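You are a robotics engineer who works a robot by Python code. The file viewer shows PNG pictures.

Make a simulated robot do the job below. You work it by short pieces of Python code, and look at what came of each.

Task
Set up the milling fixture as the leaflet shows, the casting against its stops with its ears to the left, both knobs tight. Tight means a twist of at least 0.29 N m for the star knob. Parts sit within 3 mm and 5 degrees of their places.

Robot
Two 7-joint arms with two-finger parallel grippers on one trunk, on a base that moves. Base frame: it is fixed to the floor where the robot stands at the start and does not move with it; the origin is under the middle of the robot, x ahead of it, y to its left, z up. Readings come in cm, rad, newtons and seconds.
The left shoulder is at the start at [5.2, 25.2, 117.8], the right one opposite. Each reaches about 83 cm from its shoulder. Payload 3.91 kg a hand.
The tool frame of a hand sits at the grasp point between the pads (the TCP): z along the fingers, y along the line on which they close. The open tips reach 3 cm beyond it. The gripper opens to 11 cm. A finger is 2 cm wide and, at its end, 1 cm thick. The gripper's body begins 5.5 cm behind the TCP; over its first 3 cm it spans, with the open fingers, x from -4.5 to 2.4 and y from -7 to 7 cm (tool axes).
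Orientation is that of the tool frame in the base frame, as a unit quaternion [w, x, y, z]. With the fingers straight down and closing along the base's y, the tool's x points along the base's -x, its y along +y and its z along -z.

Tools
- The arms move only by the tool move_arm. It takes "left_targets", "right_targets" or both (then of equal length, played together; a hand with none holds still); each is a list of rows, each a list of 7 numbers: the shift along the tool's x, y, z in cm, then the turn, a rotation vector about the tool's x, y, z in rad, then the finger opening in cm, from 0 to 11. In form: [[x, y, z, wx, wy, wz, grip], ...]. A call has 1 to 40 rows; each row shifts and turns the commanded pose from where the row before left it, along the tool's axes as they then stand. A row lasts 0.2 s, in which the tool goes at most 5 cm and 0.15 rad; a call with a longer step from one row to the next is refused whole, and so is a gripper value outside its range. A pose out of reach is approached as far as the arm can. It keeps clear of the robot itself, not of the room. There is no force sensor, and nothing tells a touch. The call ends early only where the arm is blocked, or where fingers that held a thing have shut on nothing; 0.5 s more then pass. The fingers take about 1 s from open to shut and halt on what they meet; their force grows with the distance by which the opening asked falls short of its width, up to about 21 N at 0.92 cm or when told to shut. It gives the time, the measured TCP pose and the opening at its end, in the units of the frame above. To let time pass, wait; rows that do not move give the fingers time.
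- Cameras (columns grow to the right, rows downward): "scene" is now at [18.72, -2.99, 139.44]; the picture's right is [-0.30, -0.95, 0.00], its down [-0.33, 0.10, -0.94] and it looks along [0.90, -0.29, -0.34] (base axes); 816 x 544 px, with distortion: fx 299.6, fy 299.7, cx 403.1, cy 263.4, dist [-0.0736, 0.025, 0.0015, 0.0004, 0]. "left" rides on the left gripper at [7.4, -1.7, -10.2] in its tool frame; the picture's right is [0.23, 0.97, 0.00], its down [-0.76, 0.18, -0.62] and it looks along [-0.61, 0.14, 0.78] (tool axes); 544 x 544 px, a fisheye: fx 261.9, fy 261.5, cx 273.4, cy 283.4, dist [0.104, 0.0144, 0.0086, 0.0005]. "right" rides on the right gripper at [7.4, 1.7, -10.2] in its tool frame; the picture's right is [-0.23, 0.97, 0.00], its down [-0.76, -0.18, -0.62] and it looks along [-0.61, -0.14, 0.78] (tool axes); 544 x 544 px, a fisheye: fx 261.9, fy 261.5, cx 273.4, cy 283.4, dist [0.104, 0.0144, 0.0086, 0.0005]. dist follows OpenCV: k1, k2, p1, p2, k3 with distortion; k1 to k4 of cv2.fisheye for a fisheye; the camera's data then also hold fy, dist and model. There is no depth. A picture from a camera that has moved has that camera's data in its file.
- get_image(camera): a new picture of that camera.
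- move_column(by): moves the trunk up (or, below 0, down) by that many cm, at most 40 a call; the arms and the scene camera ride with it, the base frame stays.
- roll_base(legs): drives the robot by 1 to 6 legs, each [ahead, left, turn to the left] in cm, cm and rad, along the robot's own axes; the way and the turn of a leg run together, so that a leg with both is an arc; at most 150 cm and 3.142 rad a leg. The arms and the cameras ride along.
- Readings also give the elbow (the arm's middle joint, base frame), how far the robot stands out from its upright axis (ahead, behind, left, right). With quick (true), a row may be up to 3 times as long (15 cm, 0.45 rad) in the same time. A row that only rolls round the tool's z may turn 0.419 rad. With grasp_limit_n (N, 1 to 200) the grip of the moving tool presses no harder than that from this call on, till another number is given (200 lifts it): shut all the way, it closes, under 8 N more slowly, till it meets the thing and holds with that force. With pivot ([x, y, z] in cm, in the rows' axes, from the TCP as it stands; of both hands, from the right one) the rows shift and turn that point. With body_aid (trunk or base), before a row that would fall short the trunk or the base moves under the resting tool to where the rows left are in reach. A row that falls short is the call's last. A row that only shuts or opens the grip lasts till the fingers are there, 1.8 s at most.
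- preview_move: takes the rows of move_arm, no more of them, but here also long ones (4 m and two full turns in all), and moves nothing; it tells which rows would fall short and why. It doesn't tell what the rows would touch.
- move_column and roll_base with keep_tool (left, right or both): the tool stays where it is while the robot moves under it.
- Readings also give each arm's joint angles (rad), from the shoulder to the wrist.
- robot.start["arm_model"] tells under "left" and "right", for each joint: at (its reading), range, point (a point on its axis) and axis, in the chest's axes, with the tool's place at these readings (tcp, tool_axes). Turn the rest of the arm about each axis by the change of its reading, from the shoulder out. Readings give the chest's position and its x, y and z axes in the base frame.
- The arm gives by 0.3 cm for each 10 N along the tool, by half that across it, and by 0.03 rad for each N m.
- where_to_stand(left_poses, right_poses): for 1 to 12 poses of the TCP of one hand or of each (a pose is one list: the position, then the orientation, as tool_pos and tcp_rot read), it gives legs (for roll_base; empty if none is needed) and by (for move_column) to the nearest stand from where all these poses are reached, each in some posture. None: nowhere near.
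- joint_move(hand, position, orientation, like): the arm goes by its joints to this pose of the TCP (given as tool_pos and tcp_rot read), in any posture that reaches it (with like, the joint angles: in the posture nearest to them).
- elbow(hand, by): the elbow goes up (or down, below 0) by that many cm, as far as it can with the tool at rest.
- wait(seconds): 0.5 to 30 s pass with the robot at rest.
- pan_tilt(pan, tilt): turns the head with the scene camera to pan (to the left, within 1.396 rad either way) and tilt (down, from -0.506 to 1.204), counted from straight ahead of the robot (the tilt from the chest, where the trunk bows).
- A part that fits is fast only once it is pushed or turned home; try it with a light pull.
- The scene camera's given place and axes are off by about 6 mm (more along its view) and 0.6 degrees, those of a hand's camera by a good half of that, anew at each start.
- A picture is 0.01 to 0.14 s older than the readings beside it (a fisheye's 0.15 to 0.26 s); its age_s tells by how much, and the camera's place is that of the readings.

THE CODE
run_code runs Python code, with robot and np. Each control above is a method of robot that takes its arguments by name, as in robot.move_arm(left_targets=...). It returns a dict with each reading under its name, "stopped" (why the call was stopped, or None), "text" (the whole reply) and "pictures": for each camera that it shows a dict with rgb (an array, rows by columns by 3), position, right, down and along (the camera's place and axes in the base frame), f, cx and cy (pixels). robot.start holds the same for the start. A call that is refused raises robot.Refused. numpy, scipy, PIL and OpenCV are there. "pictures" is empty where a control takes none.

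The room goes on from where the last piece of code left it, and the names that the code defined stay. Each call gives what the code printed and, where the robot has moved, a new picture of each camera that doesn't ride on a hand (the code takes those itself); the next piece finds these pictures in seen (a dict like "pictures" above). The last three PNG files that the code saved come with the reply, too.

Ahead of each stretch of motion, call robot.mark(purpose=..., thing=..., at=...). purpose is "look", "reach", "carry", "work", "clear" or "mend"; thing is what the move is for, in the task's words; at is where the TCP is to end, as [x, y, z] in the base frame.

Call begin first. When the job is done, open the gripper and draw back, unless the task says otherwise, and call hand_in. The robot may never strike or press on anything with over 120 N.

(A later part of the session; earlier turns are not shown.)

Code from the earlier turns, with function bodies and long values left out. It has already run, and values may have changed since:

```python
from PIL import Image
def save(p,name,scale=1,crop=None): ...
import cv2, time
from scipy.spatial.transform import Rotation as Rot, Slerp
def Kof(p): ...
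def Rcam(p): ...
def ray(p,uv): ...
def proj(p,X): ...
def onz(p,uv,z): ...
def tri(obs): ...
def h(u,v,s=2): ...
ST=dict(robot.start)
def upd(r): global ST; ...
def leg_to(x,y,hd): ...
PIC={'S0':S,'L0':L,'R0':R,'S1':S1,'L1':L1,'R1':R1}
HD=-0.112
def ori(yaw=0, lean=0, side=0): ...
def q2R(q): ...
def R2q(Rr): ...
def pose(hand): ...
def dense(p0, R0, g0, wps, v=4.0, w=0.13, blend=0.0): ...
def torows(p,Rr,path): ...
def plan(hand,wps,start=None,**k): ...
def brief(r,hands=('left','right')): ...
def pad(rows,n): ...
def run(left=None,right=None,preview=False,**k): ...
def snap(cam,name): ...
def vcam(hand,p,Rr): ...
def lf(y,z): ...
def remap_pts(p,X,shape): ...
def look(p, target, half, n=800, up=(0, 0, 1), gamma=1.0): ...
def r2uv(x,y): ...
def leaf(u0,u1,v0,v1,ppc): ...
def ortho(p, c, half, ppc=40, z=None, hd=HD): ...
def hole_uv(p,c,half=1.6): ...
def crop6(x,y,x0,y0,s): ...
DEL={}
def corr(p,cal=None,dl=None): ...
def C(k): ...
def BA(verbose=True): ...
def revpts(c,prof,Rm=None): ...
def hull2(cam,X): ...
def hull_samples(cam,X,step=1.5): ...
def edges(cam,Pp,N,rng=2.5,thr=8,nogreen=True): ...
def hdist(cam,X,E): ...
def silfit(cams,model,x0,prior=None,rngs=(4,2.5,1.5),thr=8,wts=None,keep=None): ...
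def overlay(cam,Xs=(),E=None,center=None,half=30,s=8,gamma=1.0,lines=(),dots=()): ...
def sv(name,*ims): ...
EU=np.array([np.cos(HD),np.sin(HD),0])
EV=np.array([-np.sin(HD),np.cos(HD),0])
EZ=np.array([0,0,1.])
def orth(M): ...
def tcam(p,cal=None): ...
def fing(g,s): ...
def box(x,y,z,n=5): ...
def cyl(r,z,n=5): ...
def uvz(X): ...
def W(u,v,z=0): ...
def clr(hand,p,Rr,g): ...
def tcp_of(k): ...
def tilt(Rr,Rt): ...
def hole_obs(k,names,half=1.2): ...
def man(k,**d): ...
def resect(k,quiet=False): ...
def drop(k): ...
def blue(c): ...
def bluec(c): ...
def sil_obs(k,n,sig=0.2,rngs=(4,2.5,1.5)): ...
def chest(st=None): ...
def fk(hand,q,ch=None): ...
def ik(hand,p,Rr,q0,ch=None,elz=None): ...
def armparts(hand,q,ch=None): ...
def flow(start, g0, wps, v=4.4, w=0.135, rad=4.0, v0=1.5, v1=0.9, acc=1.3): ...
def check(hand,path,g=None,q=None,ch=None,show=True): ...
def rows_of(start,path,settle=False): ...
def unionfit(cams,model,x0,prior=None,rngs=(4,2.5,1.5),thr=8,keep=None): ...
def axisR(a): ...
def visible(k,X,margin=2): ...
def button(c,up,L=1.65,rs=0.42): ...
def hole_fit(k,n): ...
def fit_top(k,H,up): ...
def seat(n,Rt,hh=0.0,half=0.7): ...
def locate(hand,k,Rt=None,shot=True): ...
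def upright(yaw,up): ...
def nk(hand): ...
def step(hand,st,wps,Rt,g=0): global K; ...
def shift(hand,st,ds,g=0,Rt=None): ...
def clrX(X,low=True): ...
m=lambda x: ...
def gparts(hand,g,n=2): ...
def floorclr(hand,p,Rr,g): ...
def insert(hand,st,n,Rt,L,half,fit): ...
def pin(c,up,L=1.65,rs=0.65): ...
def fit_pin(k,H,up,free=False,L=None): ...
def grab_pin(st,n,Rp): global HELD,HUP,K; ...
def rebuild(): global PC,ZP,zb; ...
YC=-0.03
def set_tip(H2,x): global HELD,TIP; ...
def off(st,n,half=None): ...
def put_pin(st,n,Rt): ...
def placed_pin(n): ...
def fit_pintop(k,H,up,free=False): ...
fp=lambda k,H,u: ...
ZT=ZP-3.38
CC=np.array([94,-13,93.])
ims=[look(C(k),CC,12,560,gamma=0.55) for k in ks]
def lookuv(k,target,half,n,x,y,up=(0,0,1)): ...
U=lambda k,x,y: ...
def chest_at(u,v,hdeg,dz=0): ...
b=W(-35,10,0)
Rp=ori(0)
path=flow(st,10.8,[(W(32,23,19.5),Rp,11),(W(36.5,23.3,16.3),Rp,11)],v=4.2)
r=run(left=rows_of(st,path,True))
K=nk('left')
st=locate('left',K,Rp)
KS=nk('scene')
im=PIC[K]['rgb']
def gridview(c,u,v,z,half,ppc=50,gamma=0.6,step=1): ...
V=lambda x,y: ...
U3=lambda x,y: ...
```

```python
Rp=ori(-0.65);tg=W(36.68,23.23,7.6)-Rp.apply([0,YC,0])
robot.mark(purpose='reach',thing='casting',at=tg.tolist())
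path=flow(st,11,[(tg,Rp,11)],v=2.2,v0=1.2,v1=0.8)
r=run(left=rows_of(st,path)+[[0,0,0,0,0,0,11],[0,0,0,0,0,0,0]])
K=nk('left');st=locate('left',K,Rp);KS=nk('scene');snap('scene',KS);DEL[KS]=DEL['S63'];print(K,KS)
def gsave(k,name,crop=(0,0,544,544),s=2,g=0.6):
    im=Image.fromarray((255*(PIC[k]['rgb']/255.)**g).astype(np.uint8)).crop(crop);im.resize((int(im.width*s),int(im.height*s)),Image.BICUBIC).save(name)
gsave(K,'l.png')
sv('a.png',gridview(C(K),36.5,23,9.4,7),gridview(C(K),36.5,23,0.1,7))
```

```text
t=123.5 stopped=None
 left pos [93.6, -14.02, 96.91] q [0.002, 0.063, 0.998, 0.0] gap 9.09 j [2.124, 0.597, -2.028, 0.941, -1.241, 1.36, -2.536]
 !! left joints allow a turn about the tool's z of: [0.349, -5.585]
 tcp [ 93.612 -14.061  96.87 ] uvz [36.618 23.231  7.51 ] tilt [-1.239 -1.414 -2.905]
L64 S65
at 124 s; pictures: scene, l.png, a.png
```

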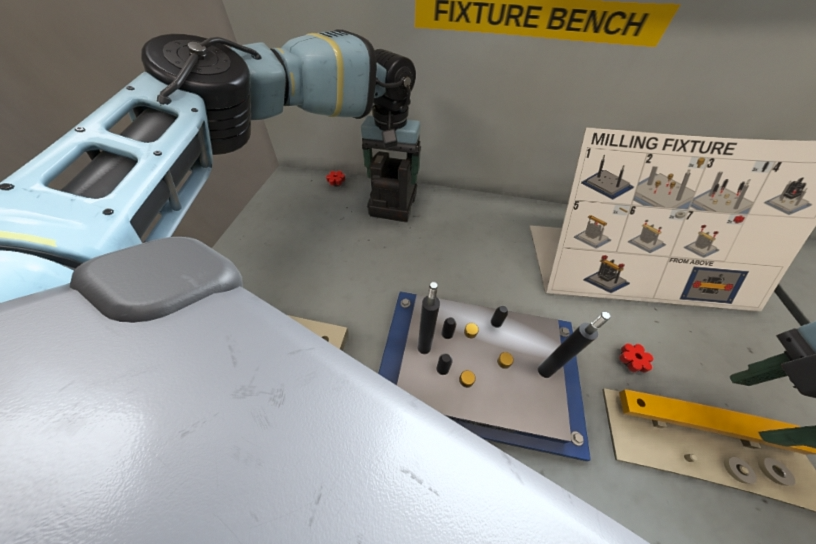

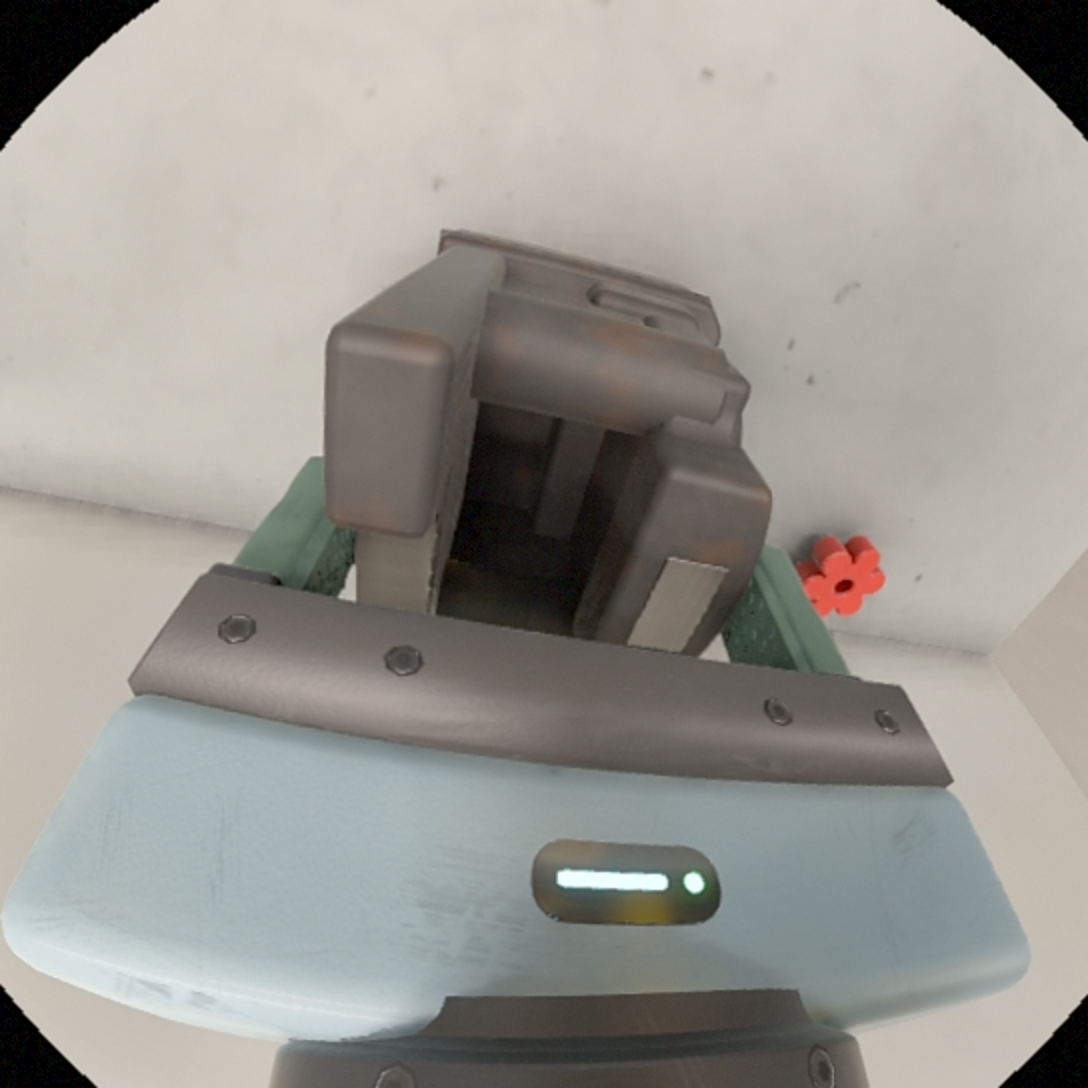

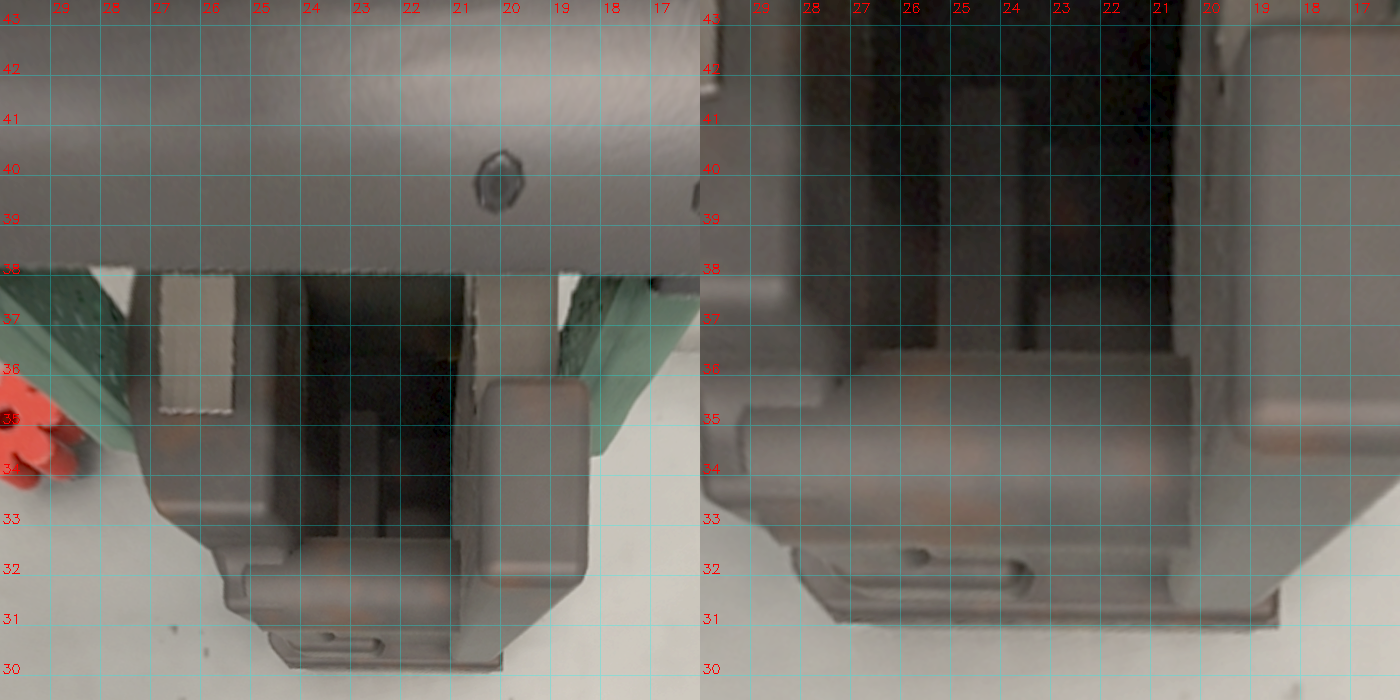

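```python
SC0=st;KC0=K
robot.mark(purpose='carry',thing='casting',at=W(0.25,0.15,12.3).tolist())
path=dense(st[0],st[1],0,[(st[0]+EZ*1,st[1],0,0.5),(st[0]+EZ*3-EU*0.7,st[1],0,1.1)])
r=run(left=rows_of(st,path,True))
K=nk('left');st=locate('left',K,Rp);print(path[-1][0])
def flowshift(k0,k1,pts,win=21):
    a=cv2.cvtColor(PIC[k0]['rgb'],cv2.COLOR_RGB2GRAY);b=cv2.cvtColor(PIC[k1]['rgb'],cv2.COLOR_RGB2GRAY);out=[]
    for x,y in pts:
        x,y=int(x),int(y);t=a[y-win//2:y+win//2+1,x-win//2:x+win//2+1];s=b[y-win//2-12:y+win//2+13,x-win//2-12:x+win//2+13]
        m=cv2.matchTemplate(s,t,cv2.TM_CCOEFF_NORMED);m=cv2.resize(m,None,fx=8,fy=8,interpolation=cv2.INTER_CUBIC);_,v,_,l=cv2.minMaxLoc(m)
        out.append(((l[0]+.5)/8-.5-12,(l[1]+.5)/8-.5-12,v))
    return np.array(out)
CPTS=[(222,118),(354,150),(168,168),(348,283),(374,192),(215,262)]
print(flowshift(KC0,K,CPTS))
def castpts(p,Rr): return Rr.apply(np.vstack([box((-5.8,5.8),(-5,5),(7.4,10.9),12),box((-5.4,5.4),(-4.5,4.5),(-3.6,7.4),12)]))+p
Rt=ori(180-0.1)
path=flow(st,0,[(W(32,21,11.5),ori(25)),(W(25,14,13),ori(100)),(W(18,4,17.5),ori(165)),(W(12,-0.2,17.5),Rt),(W(-0.3,-0.4,17.3),Rt),(W(-0.3,-0.4,16),Rt)],v=3.2,w=0.125,v0=1,acc=0.8,v1=0.6,rad=3)
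check('left',path,9.1);print(np.round([clrX(castpts(p,Rr)) for p,Rr,g in path],1))
run(left=rows_of(st,path),preview=True)
```

```text
t=124.9 stopped=None
 left pos [92.94, -13.65, 99.23] q [-0.001, 0.063, 0.998, 0.0] gap 9.08 j [2.173, 0.623, -2.019, 0.998, -1.246, 1.401, -2.508]
 !! left joints allow a turn about the tool's z of: [0.524, -5.585]
 tcp [ 92.942 -13.84   99.208] uvz [35.928 23.375  9.849] tilt [ 1.417  4.399 -2.489]
[ 92.916 -13.982  99.87 ]
[[  3.688   4.312   0.997]
 [ -9.688   0.438   0.992]
 [  1.562  -7.188   0.769]
 [  6.688  12.312   0.51 ]
 [ -4.562  -1.688   0.779]
 [  5.562 -12.312   0.785]]
n 33 hand [27.7 27.1 26.1 25.  24.3 23.9 23.8 23.9 24.2 23.4 22.2 21.  19.8 18.8 17.8 17.  16.2 15.4 14.7 13.9 13.2 12.7 12.4 12.2 12.  11.3 10.6  7.8  5.   3.   2.5
  2.4  2.2] 
 arm [23.9 24.1 24.4 24.6 24.8 24.9 25.  25.  25.  25.  24.9 24.5 24.  23.6 23.1 22.7 22.2 21.8 21.5 21.2 20.9 20.7 20.5 20.3 19.9 19.3 18.7 18.2 17.4 17.2 17.
 16.4 15.9] 
 ikerr 0.00 q [ 2.779  0.105 -2.188  1.979 -0.847  0.935  1.696] elbow [ 58.241  -7.702 140.99 ]
[28.2 27.7 27.  26.4 25.7 24.6 23.  21.6 20.4 19.3 18.5 17.8 17.3 16.8 16.  15.4 14.8 14.2 12.4 10.7  9.3  8.4  7.   5.2  3.4  2.2  2.1  2.1  2.   2.   1.8
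  1.3  0.8]
33 rows: every row is in reach
at 125 s; pictures: scene
```

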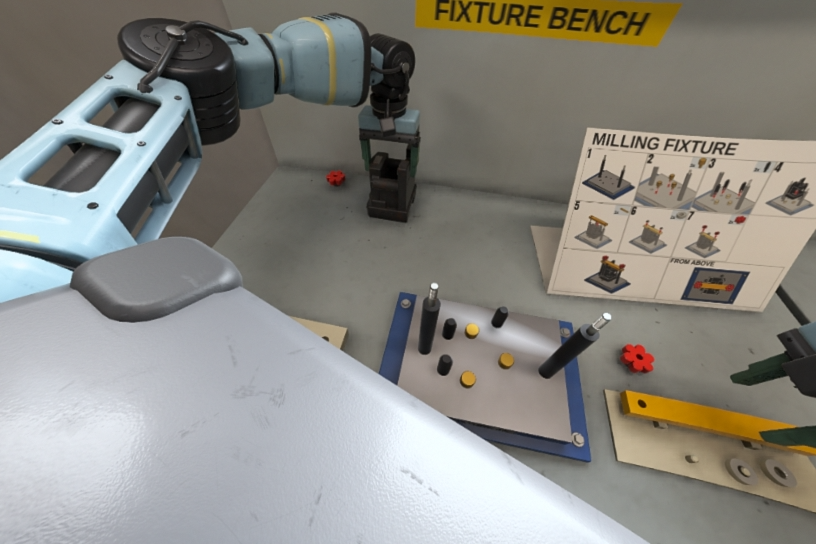

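```python
KS=nk('scene');snap('scene',KS);DEL[KS]=DEL['S63'];print(K,KS,ST['chest position'],ST['chest axes'])
gsave(K,'l.png')
sv('a.png',look(C('S65'),CC+EZ*1,13,700,gamma=0.55),look(C(KS),CC+EZ*1,13,700,gamma=0.55))
sv('b.png',gridview(C(K),36.5,23,9.15,7),gridview(C(K),36.5,23,0.1,7))
```

```text
L66 S67 [23.41, -19.97, 118.65] [[0.8311, -0.4046, -0.3816], [0.4374, 0.8993, -0.0007], [0.3434, -0.1663, 0.9243]]
at 125 s; pictures: l.png, a.png, b.png
```

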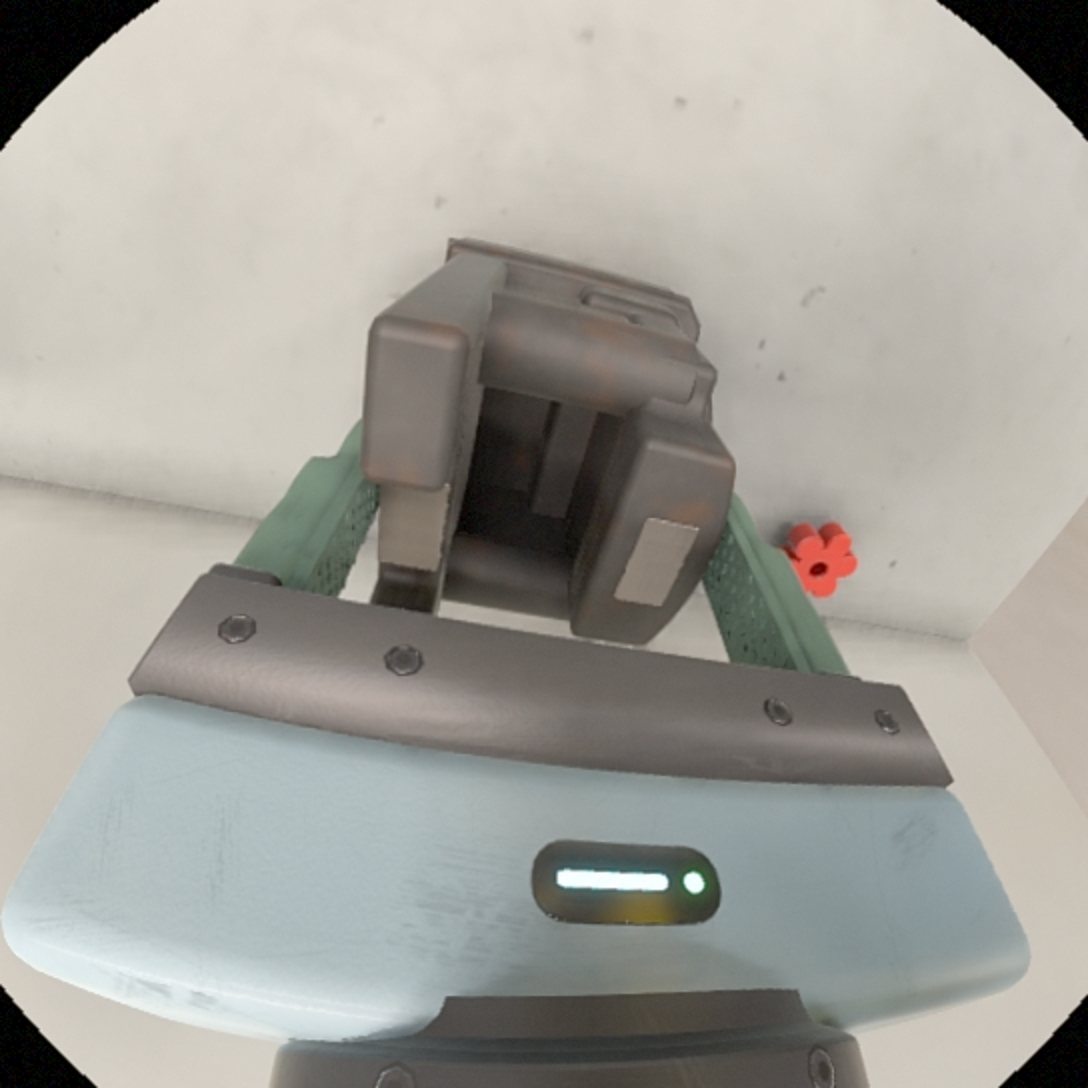

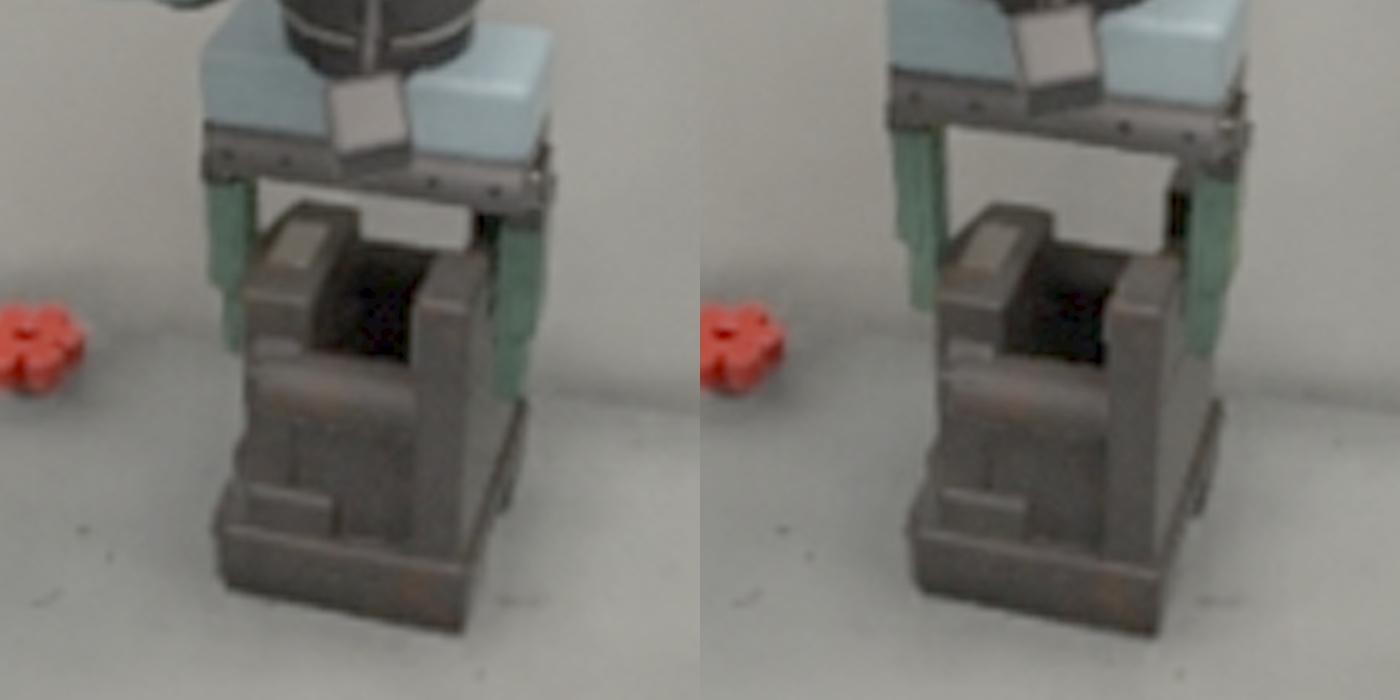

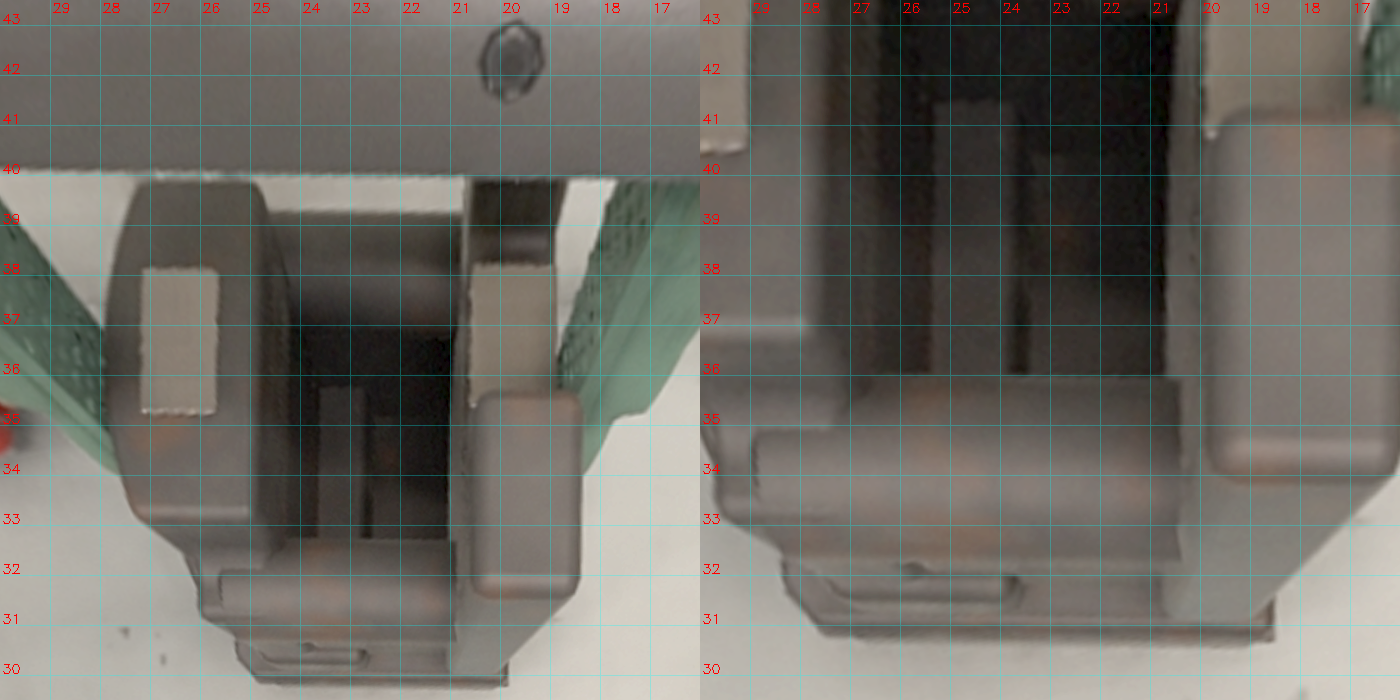

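```python
for k in ['L62','L64','L66']:
    s=PIC[k]['st'];print(k,uvz(fk('left',s['left_joint angles'],chest(s))[0]),uvz(s['left_tool_pos']),s['chest position'],s['chest axes'][0])
r=upd(robot.wait(seconds=1.0));brief(r,['left'])
K=nk('left');st=locate('left',K,Rp)
print(flowshift('L66',K,[(226,122),(345,152),(188,162),(336,262),(408,284),(292,18),(340,50)]))
# leaflet close-ups of the casting's far side
lp_=lf(-58.5,90.7)
ims=[look(C(k),t,3.2,520,gamma=0.6) for k,t in (('R2',lf(-58.3,90.6)),('R58',lf(-58.3,90.6)),('R2',lf(-52.6,98.4)),('R2',lf(-62.8,98.2)),('R2',lf(-72.8,98.2)),('S61',lf(-83,106.3)))]
Image.fromarray(np.vstack([np.hstack(ims[:3]),np.hstack(ims[3:])])).save('a.png')
```

```text
L62 [36.675 23.294 16.287] [36.638 23.395 16.321] [23.21, -19.9, 118.62] [0.8317, -0.4048, -0.38]
L64 [36.535 23.244  7.486] [36.602 23.27   7.551] [23.21, -19.95, 118.6] [0.8315, -0.4047, -0.3806]
L66 [35.958 23.309  9.881] [35.904 23.564  9.871] [23.41, -19.97, 118.65] [0.8311, -0.4046, -0.3816]
t=125.9 stopped=None
 left pos [92.89, -13.72, 99.3] q [-0.001, 0.063, 0.998, 0.0] gap 9.08 j [2.176, 0.623, -2.019, 0.998, -1.246, 1.405, -2.506]
 tcp [ 92.901 -13.87   99.269] uvz [35.891 23.341  9.91 ] tilt [ 0.413  5.457 -2.383]
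Traceback (most recent call last):
  File "code70", line 6, in <module>
    print(flowshift('L66',K,[(226,122),(345,152),(188,162),(336,262),(408,284),(292,18),(340,50)]))
          ~~~~~~~~~^^^^^^^^^^^^^^^^^^^^^^^^^^^^^^^^^^^^^^^^^^^^^^^^^^^^^^^^^^^^^^^^^^^^^^^^^^^^^^^
  File "code68", line 11, in flowshift
    m=cv2.matchTemplate(s,t,cv2.TM_CCOEFF_NORMED);m=cv2.resize(m,None,fx=8,fy=8,interpolation=cv2.INTER_CUBIC);_,v,_,l=cv2.minMaxLoc(m)
cv2.error: OpenCV(4.12.0) /io/opencv/modules/imgproc/src/templmatch.cpp:1179: error: (-215:Assertion failed) _img.size().height <= _templ.size().height && _img.size().width <= _templ.size().width in function 'matchTemplate'
at 126 s; pictures: scene
```

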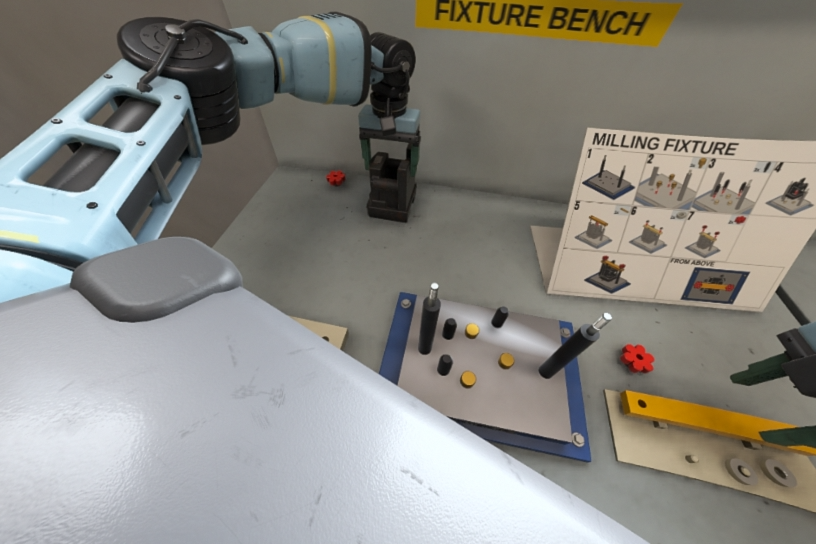

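```python
print(K,flowshift('L66',K,[(226,122),(345,152),(188,162),(336,262),(408,284),(340,50)]))
ims=[look(C(k),t,3.2,520,gamma=0.6) for k,t in (('R2',lf(-58.3,90.6)),('R58',lf(-58.3,90.6)),('R2',lf(-52.6,98.4)),('R2',lf(-62.8,98.2)),('R2',lf(-72.8,98.2)),('S61',lf(-83,106.3)))]
Image.fromarray(np.vstack([np.hstack(ims[:3]),np.hstack(ims[3:])])).save('a.png')
sv('b.png',look(C('L57'),W(33,26,3),8,700,gamma=0.5),look(C('L60'),W(33,23,3),8,700,gamma=0.5))
gsave(K,'l.png',(160,100,400,340),5,0.4)
```

```text
L68 [[ 0.812 -0.188  1.   ]
 [-0.812 -0.562  0.999]
 [ 2.438 -1.562  1.002]
 [-1.562 -3.438  0.967]
 [-0.812 -1.562  1.   ]
 [-0.688  1.062  0.992]]
at 126 s; pictures: a.png, b.png, l.png
```

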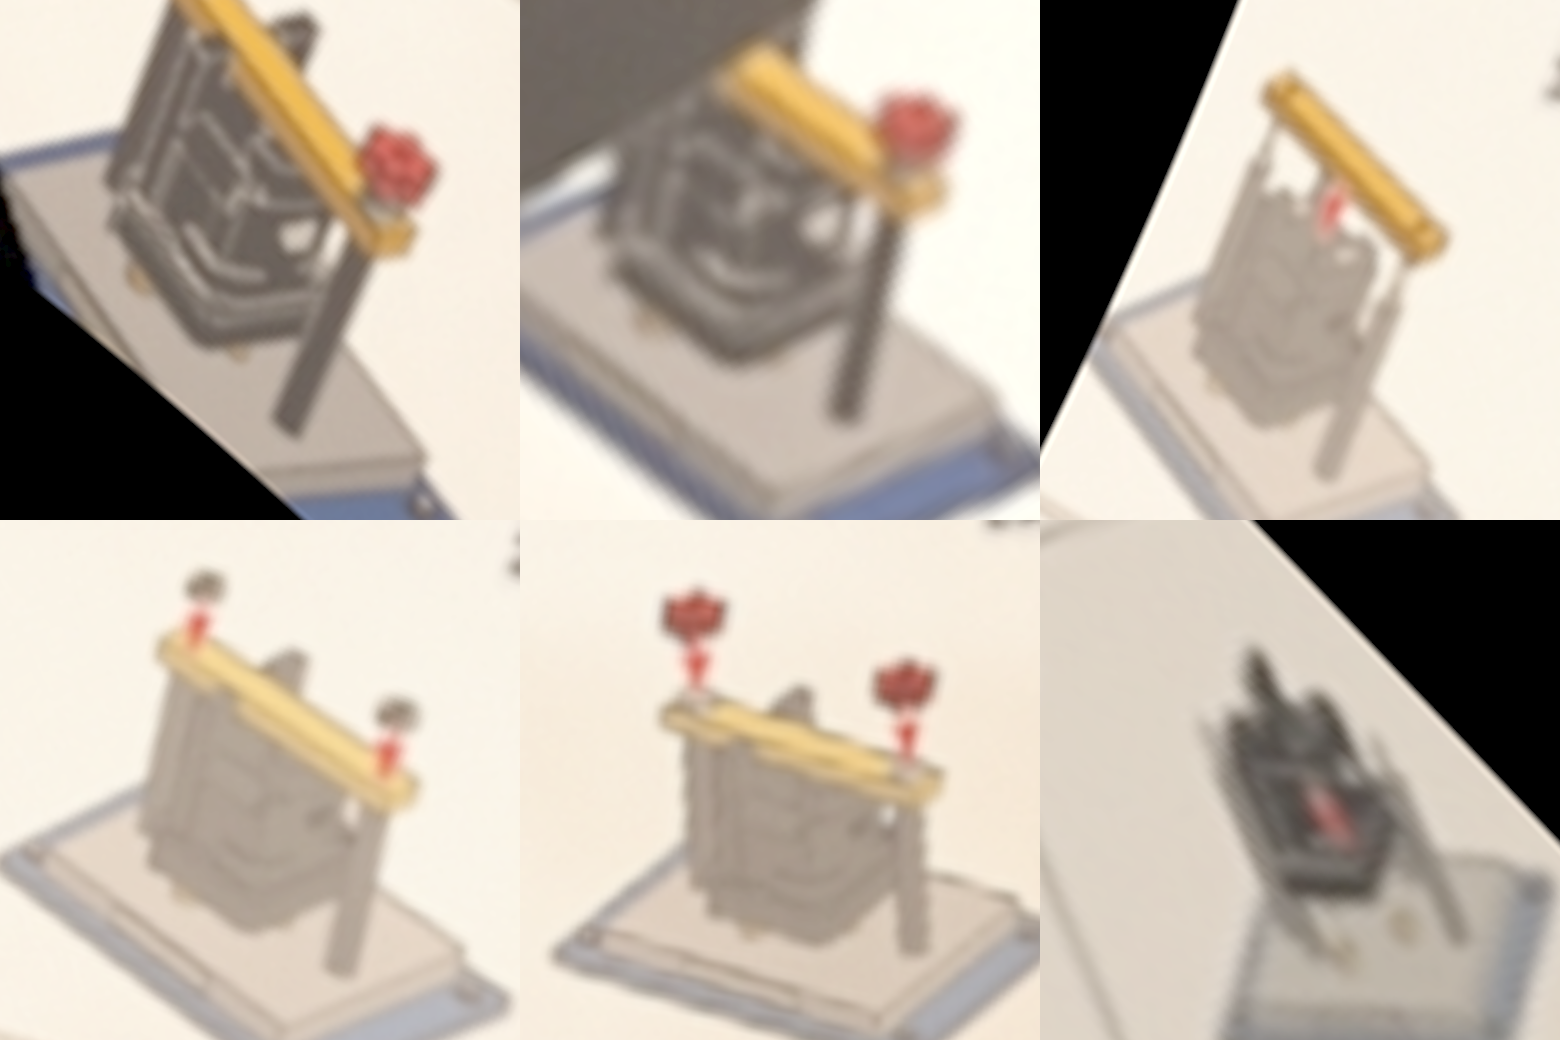

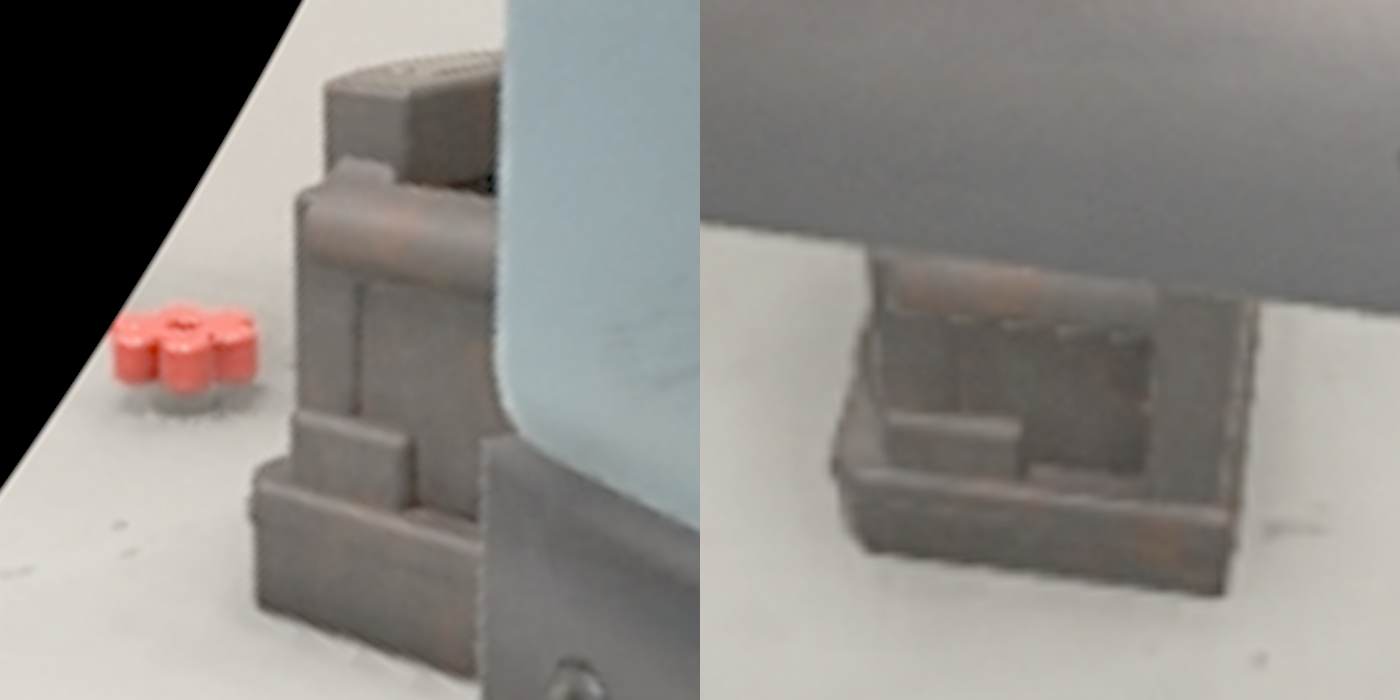

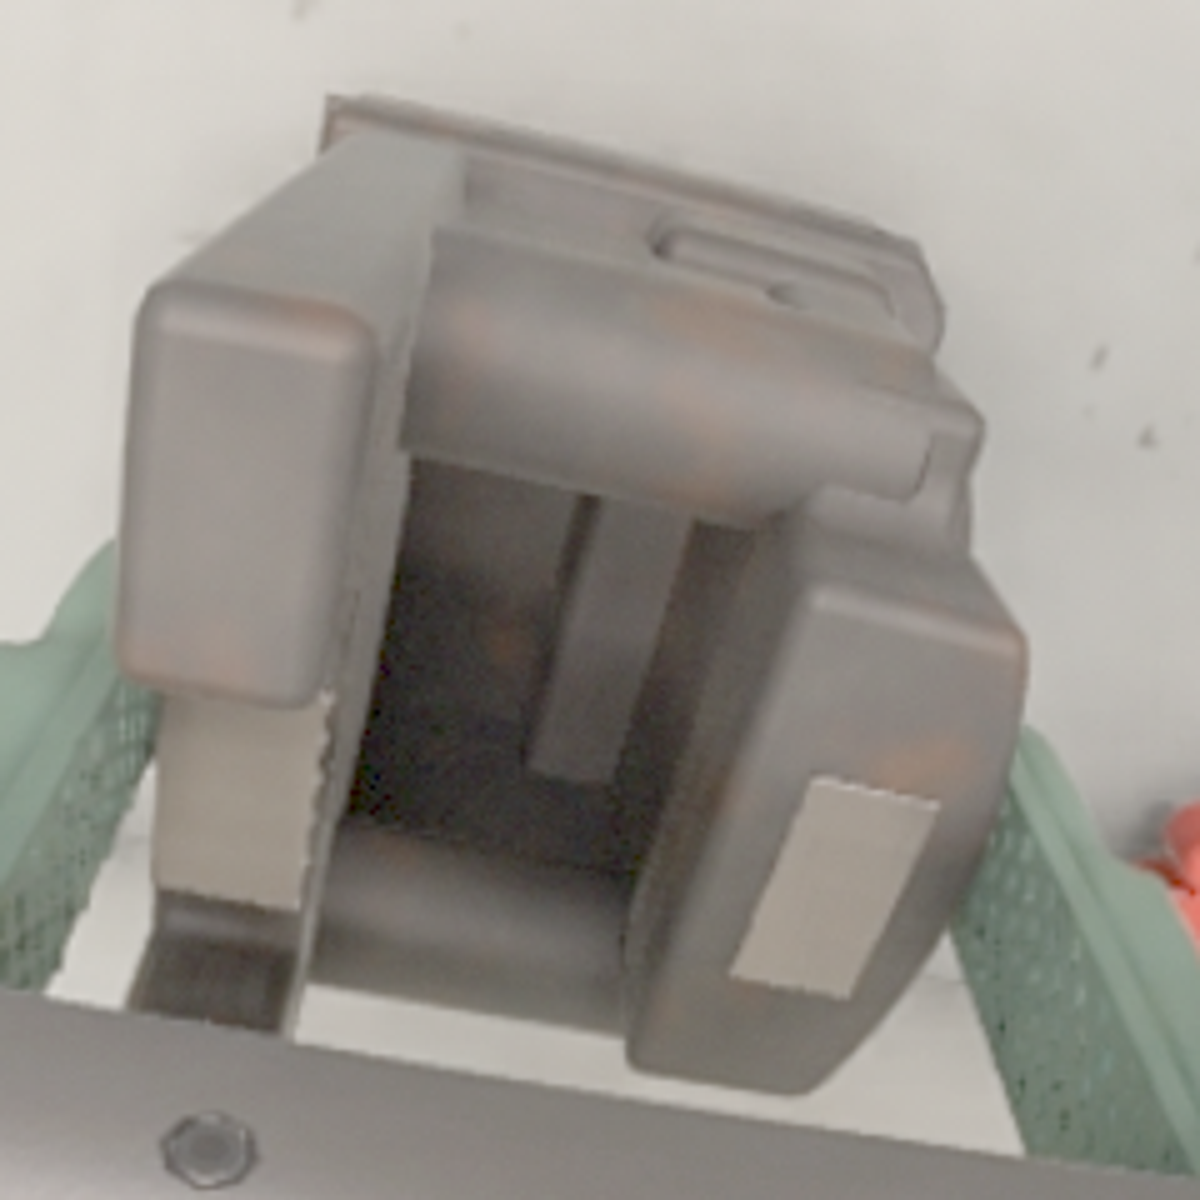

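```python
cmd=(SC0[0]+EZ*3-EU*0.7,SC0[1])
tg=W(36.5,23.35,6.25)
robot.mark(purpose='mend',thing='casting',at=tg.tolist())
path=[(cmd[0]-EZ*0.65,cmd[1],0),(cmd[0]-EZ*0.65,cmd[1],10.3)]+dense(cmd[0]-EZ*0.65,cmd[1],10.3,[(tg,cmd[1],10.3,1.3)])
r=run(left=rows_of(cmd,path)+[[0,0,0,0,0,0,10.3],[0,0,0,0,0,0,0]]+[[0,0,0,0,0,0,0]])
K=nk('left');st=locate('left',K,Rp);KC1=K;SC1=st;print(K)
sv('b.png',gridview(C(K),36.5,23,9.15,7),gridview(C(K),36.5,23,0.1,7))
RU=9.0;cen=st[0]-EU*RU
def uturn(a,dz=0.55): 
    a_=np.radians(a);return cen+RU*(EU*np.cos(a_)+EV*np.sin(a_))+EZ*dz,Rot.from_euler('z',a_)*SC1[1],0
path=[uturn(a) for a in np.linspace(0,180,31)];pe=path[-1]
path+=[(pe[0]-EV*d,pe[1],0) for d in np.linspace(2,23,10)]
check('left',path,9.1)
run(left=rows_of(st,path[1:]),preview=True)
```

```text
t=128.2 stopped=None
 left pos [93.49, -13.88, 95.76] q [0.001, 0.063, 0.998, 0.001] gap 9.09 j [2.101, 0.604, -2.012, 0.948, -1.262, 1.347, -2.531]
 !! left joints allow a turn about the tool's z of: [0.349, -5.585]
 tcp [ 93.542 -13.906  95.709] uvz [36.531 23.376  6.35 ] tilt [ 1.804 -2.322 -3.773]
L69
n 41 hand [28.2 28.5 28.8 28.8 28.9 29.  29.1 29.3 29.4 29.5 29.7 29.8 30.  30.1 29.7 28.8 27.8 26.9 26.  25.1 24.2 23.5 22.6 21.6 20.6 19.6 18.6 17.9 17.3 17.  16.9
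 15.7 14.6 13.7 13.2 12.  10.8  9.9  9.5  9.4  9.7] 
 arm [23.1 23.4 23.8 24.2 24.6 25.  25.4 25.7 26.1 26.4 26.6 26.8 27.  27.2 27.3 27.4 27.4 27.5 27.5 27.5 27.3 26.4 25.6 24.7 23.8 23.  22.1 21.3 20.6 20.  19.4
 18.3 17.2 16.3 15.6 15.2 15.1 15.  14.3 13.8 13.6] 
 ikerr 0.00 q [ 2.24   0.277 -2.079  1.431 -1.22   1.199  1.344] elbow [ 67.46   -6.111 125.418]
40 rows: every row is in reach
at 128 s; pictures: scene, b.png
```

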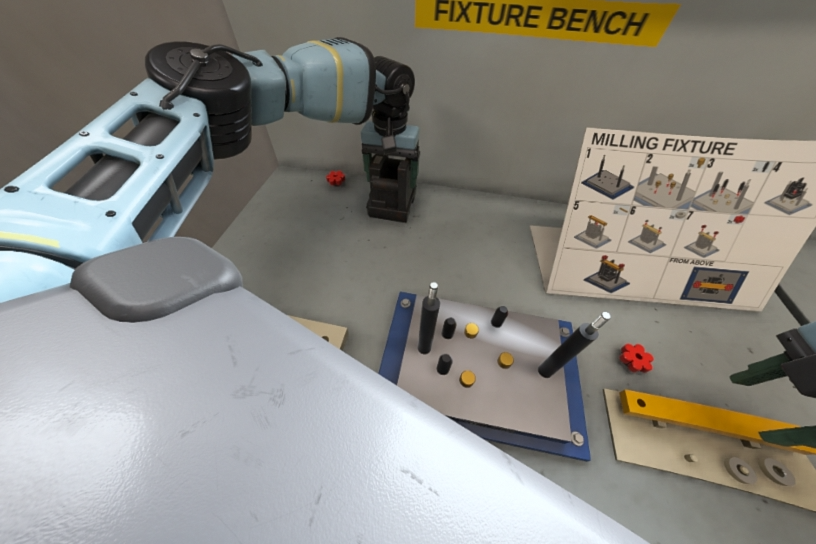

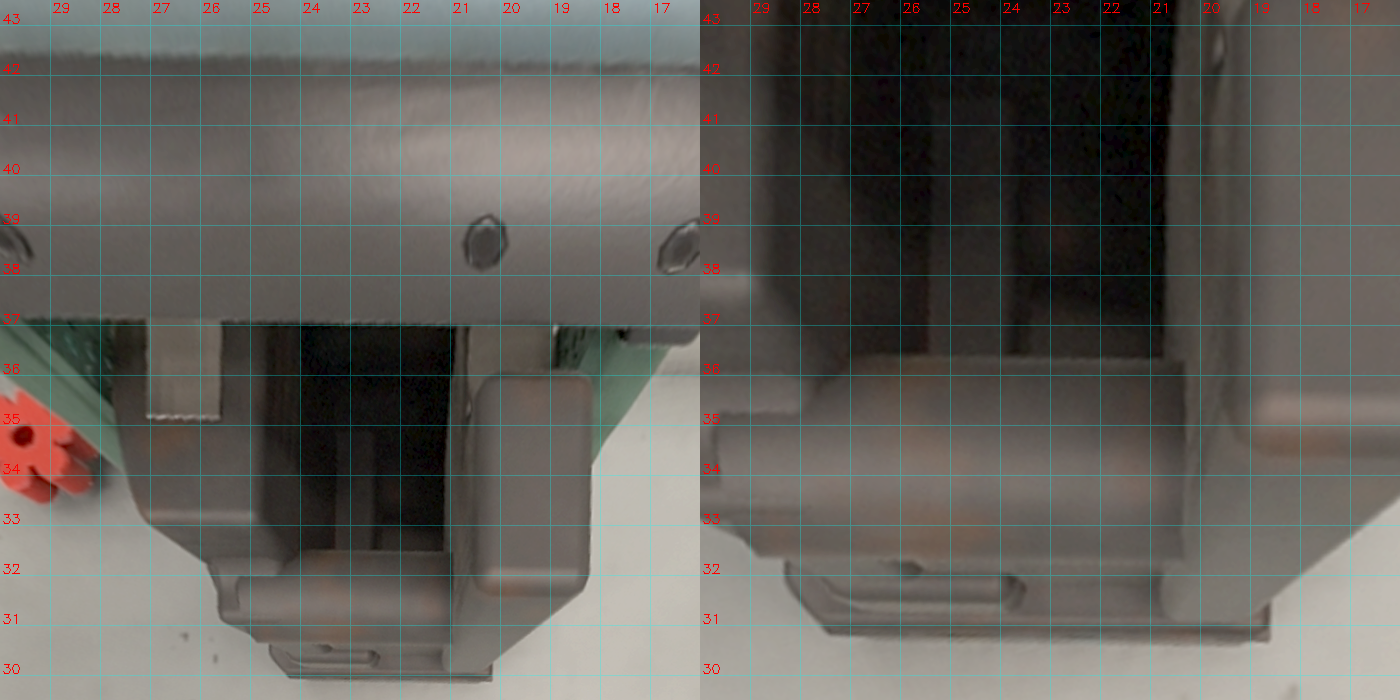

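```python
robot.mark(purpose='carry',thing='casting',at=W(18.5,0,6.5).tolist())
path=[uturn(0)]+[uturn(a) for a in (2,6,12,18,24,30)]
r=run(left=rows_of(st,path,True));cmd=path[-1][:2]
K=nk('left');st=locate('left',K,cmd[1]);print(uvz(cmd[0]))
KS=nk('scene');snap('scene',KS);DEL[KS]=DEL['S63']
def gim(k,g=0.6): return (255*(PIC[k]['rgb']/255.)**g).astype(np.uint8)
sv('a.png',gim(KC1),gim(K),look(C(KS),st[0]-EZ*3,14,544,gamma=.55))
CPTS=[(219,114),(358,150),(155,175),(362,292),(388,198)]
print(flowshift(KC1,K,CPTS))
```

```text
t=130.1 stopped=None
 left pos [92.77, -9.26, 95.82] q [-0.001, -0.195, 0.981, -0.001] gap 9.09 j [2.161, 0.724, -2.091, 1.08, -1.244, 1.311, -2.025]
 !! left joints allow a turn about the tool's z of: [0.873, -5.061]
 tcp [92.811 -9.154 95.774] uvz [35.273 28.017  6.415] tilt [-4.355  4.116 -4.745]
[35.325 27.876  6.9  ]
[[ 0.688  0.438  0.989]
 [-0.562  0.812  0.991]
 [ 2.688 -1.438  0.999]
 [-3.438 -1.062  0.943]
 [-0.562  0.312  0.993]]
at 130 s; pictures: scene, a.png
```

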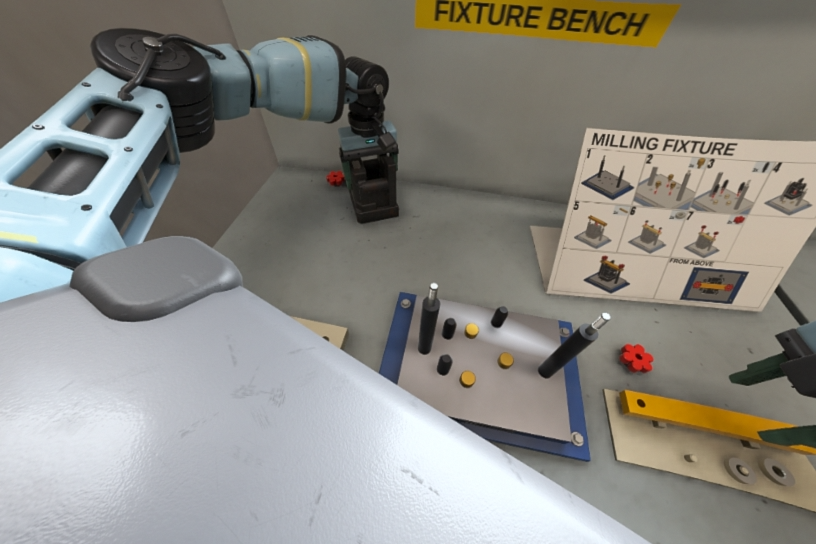

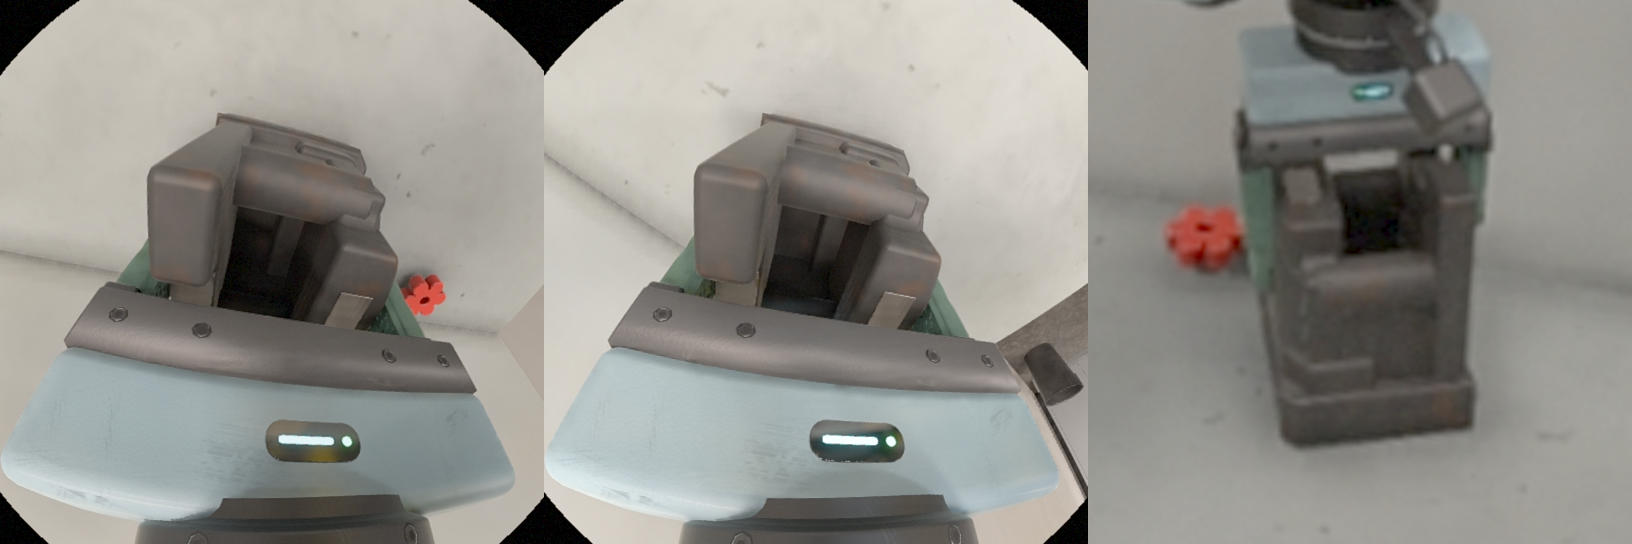

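```python
path=[uturn(a) for a in np.linspace(30,180,23)[1:]]
r=run(left=rows_of(cmd,path));cmd=path[-1][:2]
K=nk('left');snap('left',K);fs=flowshift(KC1,K,CPTS);print(fs)
if not r['stopped'] and abs(fs[:,:2]).max()<9 and abs(r['left_finger_gap']-9.09)<0.08:
    path=flow(cmd,0,[(cmd[0]-EV*23.2,cmd[1])],v=2.0,v0=1.0,v1=0.6,acc=0.6)
    r=run(left=rows_of(cmd,path,True));cmd=path[-1][:2]
K=nk('left');snap('left',K);st=tcp_of(K);print(uvz(st[0]),uvz(cmd[0]),tilt(st[1],cmd[1]))
KS=nk('scene');snap('scene',KS);DEL[KS]=DEL['S63'];print(K,KS)
sv('a.png',gim(KC1),gim(K),look(C(KS),st[0]-EZ*3,14,544,gamma=.55))
print(flowshift(KC1,K,CPTS))
```

```text
t=134.9 stopped=None
 left pos [75.46, -11.42, 96.03] q [0.0, 0.998, -0.063, -0.004] gap 9.1 j [2.332, 0.958, -2.136, 1.911, -1.447, 1.265, 1.197]
 !! left joints allow a turn about the tool's z of: [4.189, -1.745]
[[ 1.688 -0.438  0.954]
 [-0.812  0.438  0.956]
 [ 5.188 -0.562  0.97 ]
 [-3.312 -2.062  0.821]
 [-1.812  0.312  0.983]]
t=138.1 stopped=None
 left pos [73.21, -34.49, 96.05] q [0.0, 0.998, -0.059, -0.003] gap 9.08 j [2.155, 0.307, -1.97, 1.424, -1.318, 1.274, 1.372]
 !! left joints allow a turn about the tool's z of: [4.363, -1.92]
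[18.459  0.553  6.713] [18.531  0.176  6.9  ] [2.537 3.303 9.066]
L73 S74
[[ 0.562 -0.688  0.956]
 [-1.438 -1.438  0.96 ]
 [ 4.312 -0.562  0.937]
 [-3.562 -4.188  0.732]
 [-2.812 -2.062  0.981]]
at 138 s; pictures: scene, a.png
```

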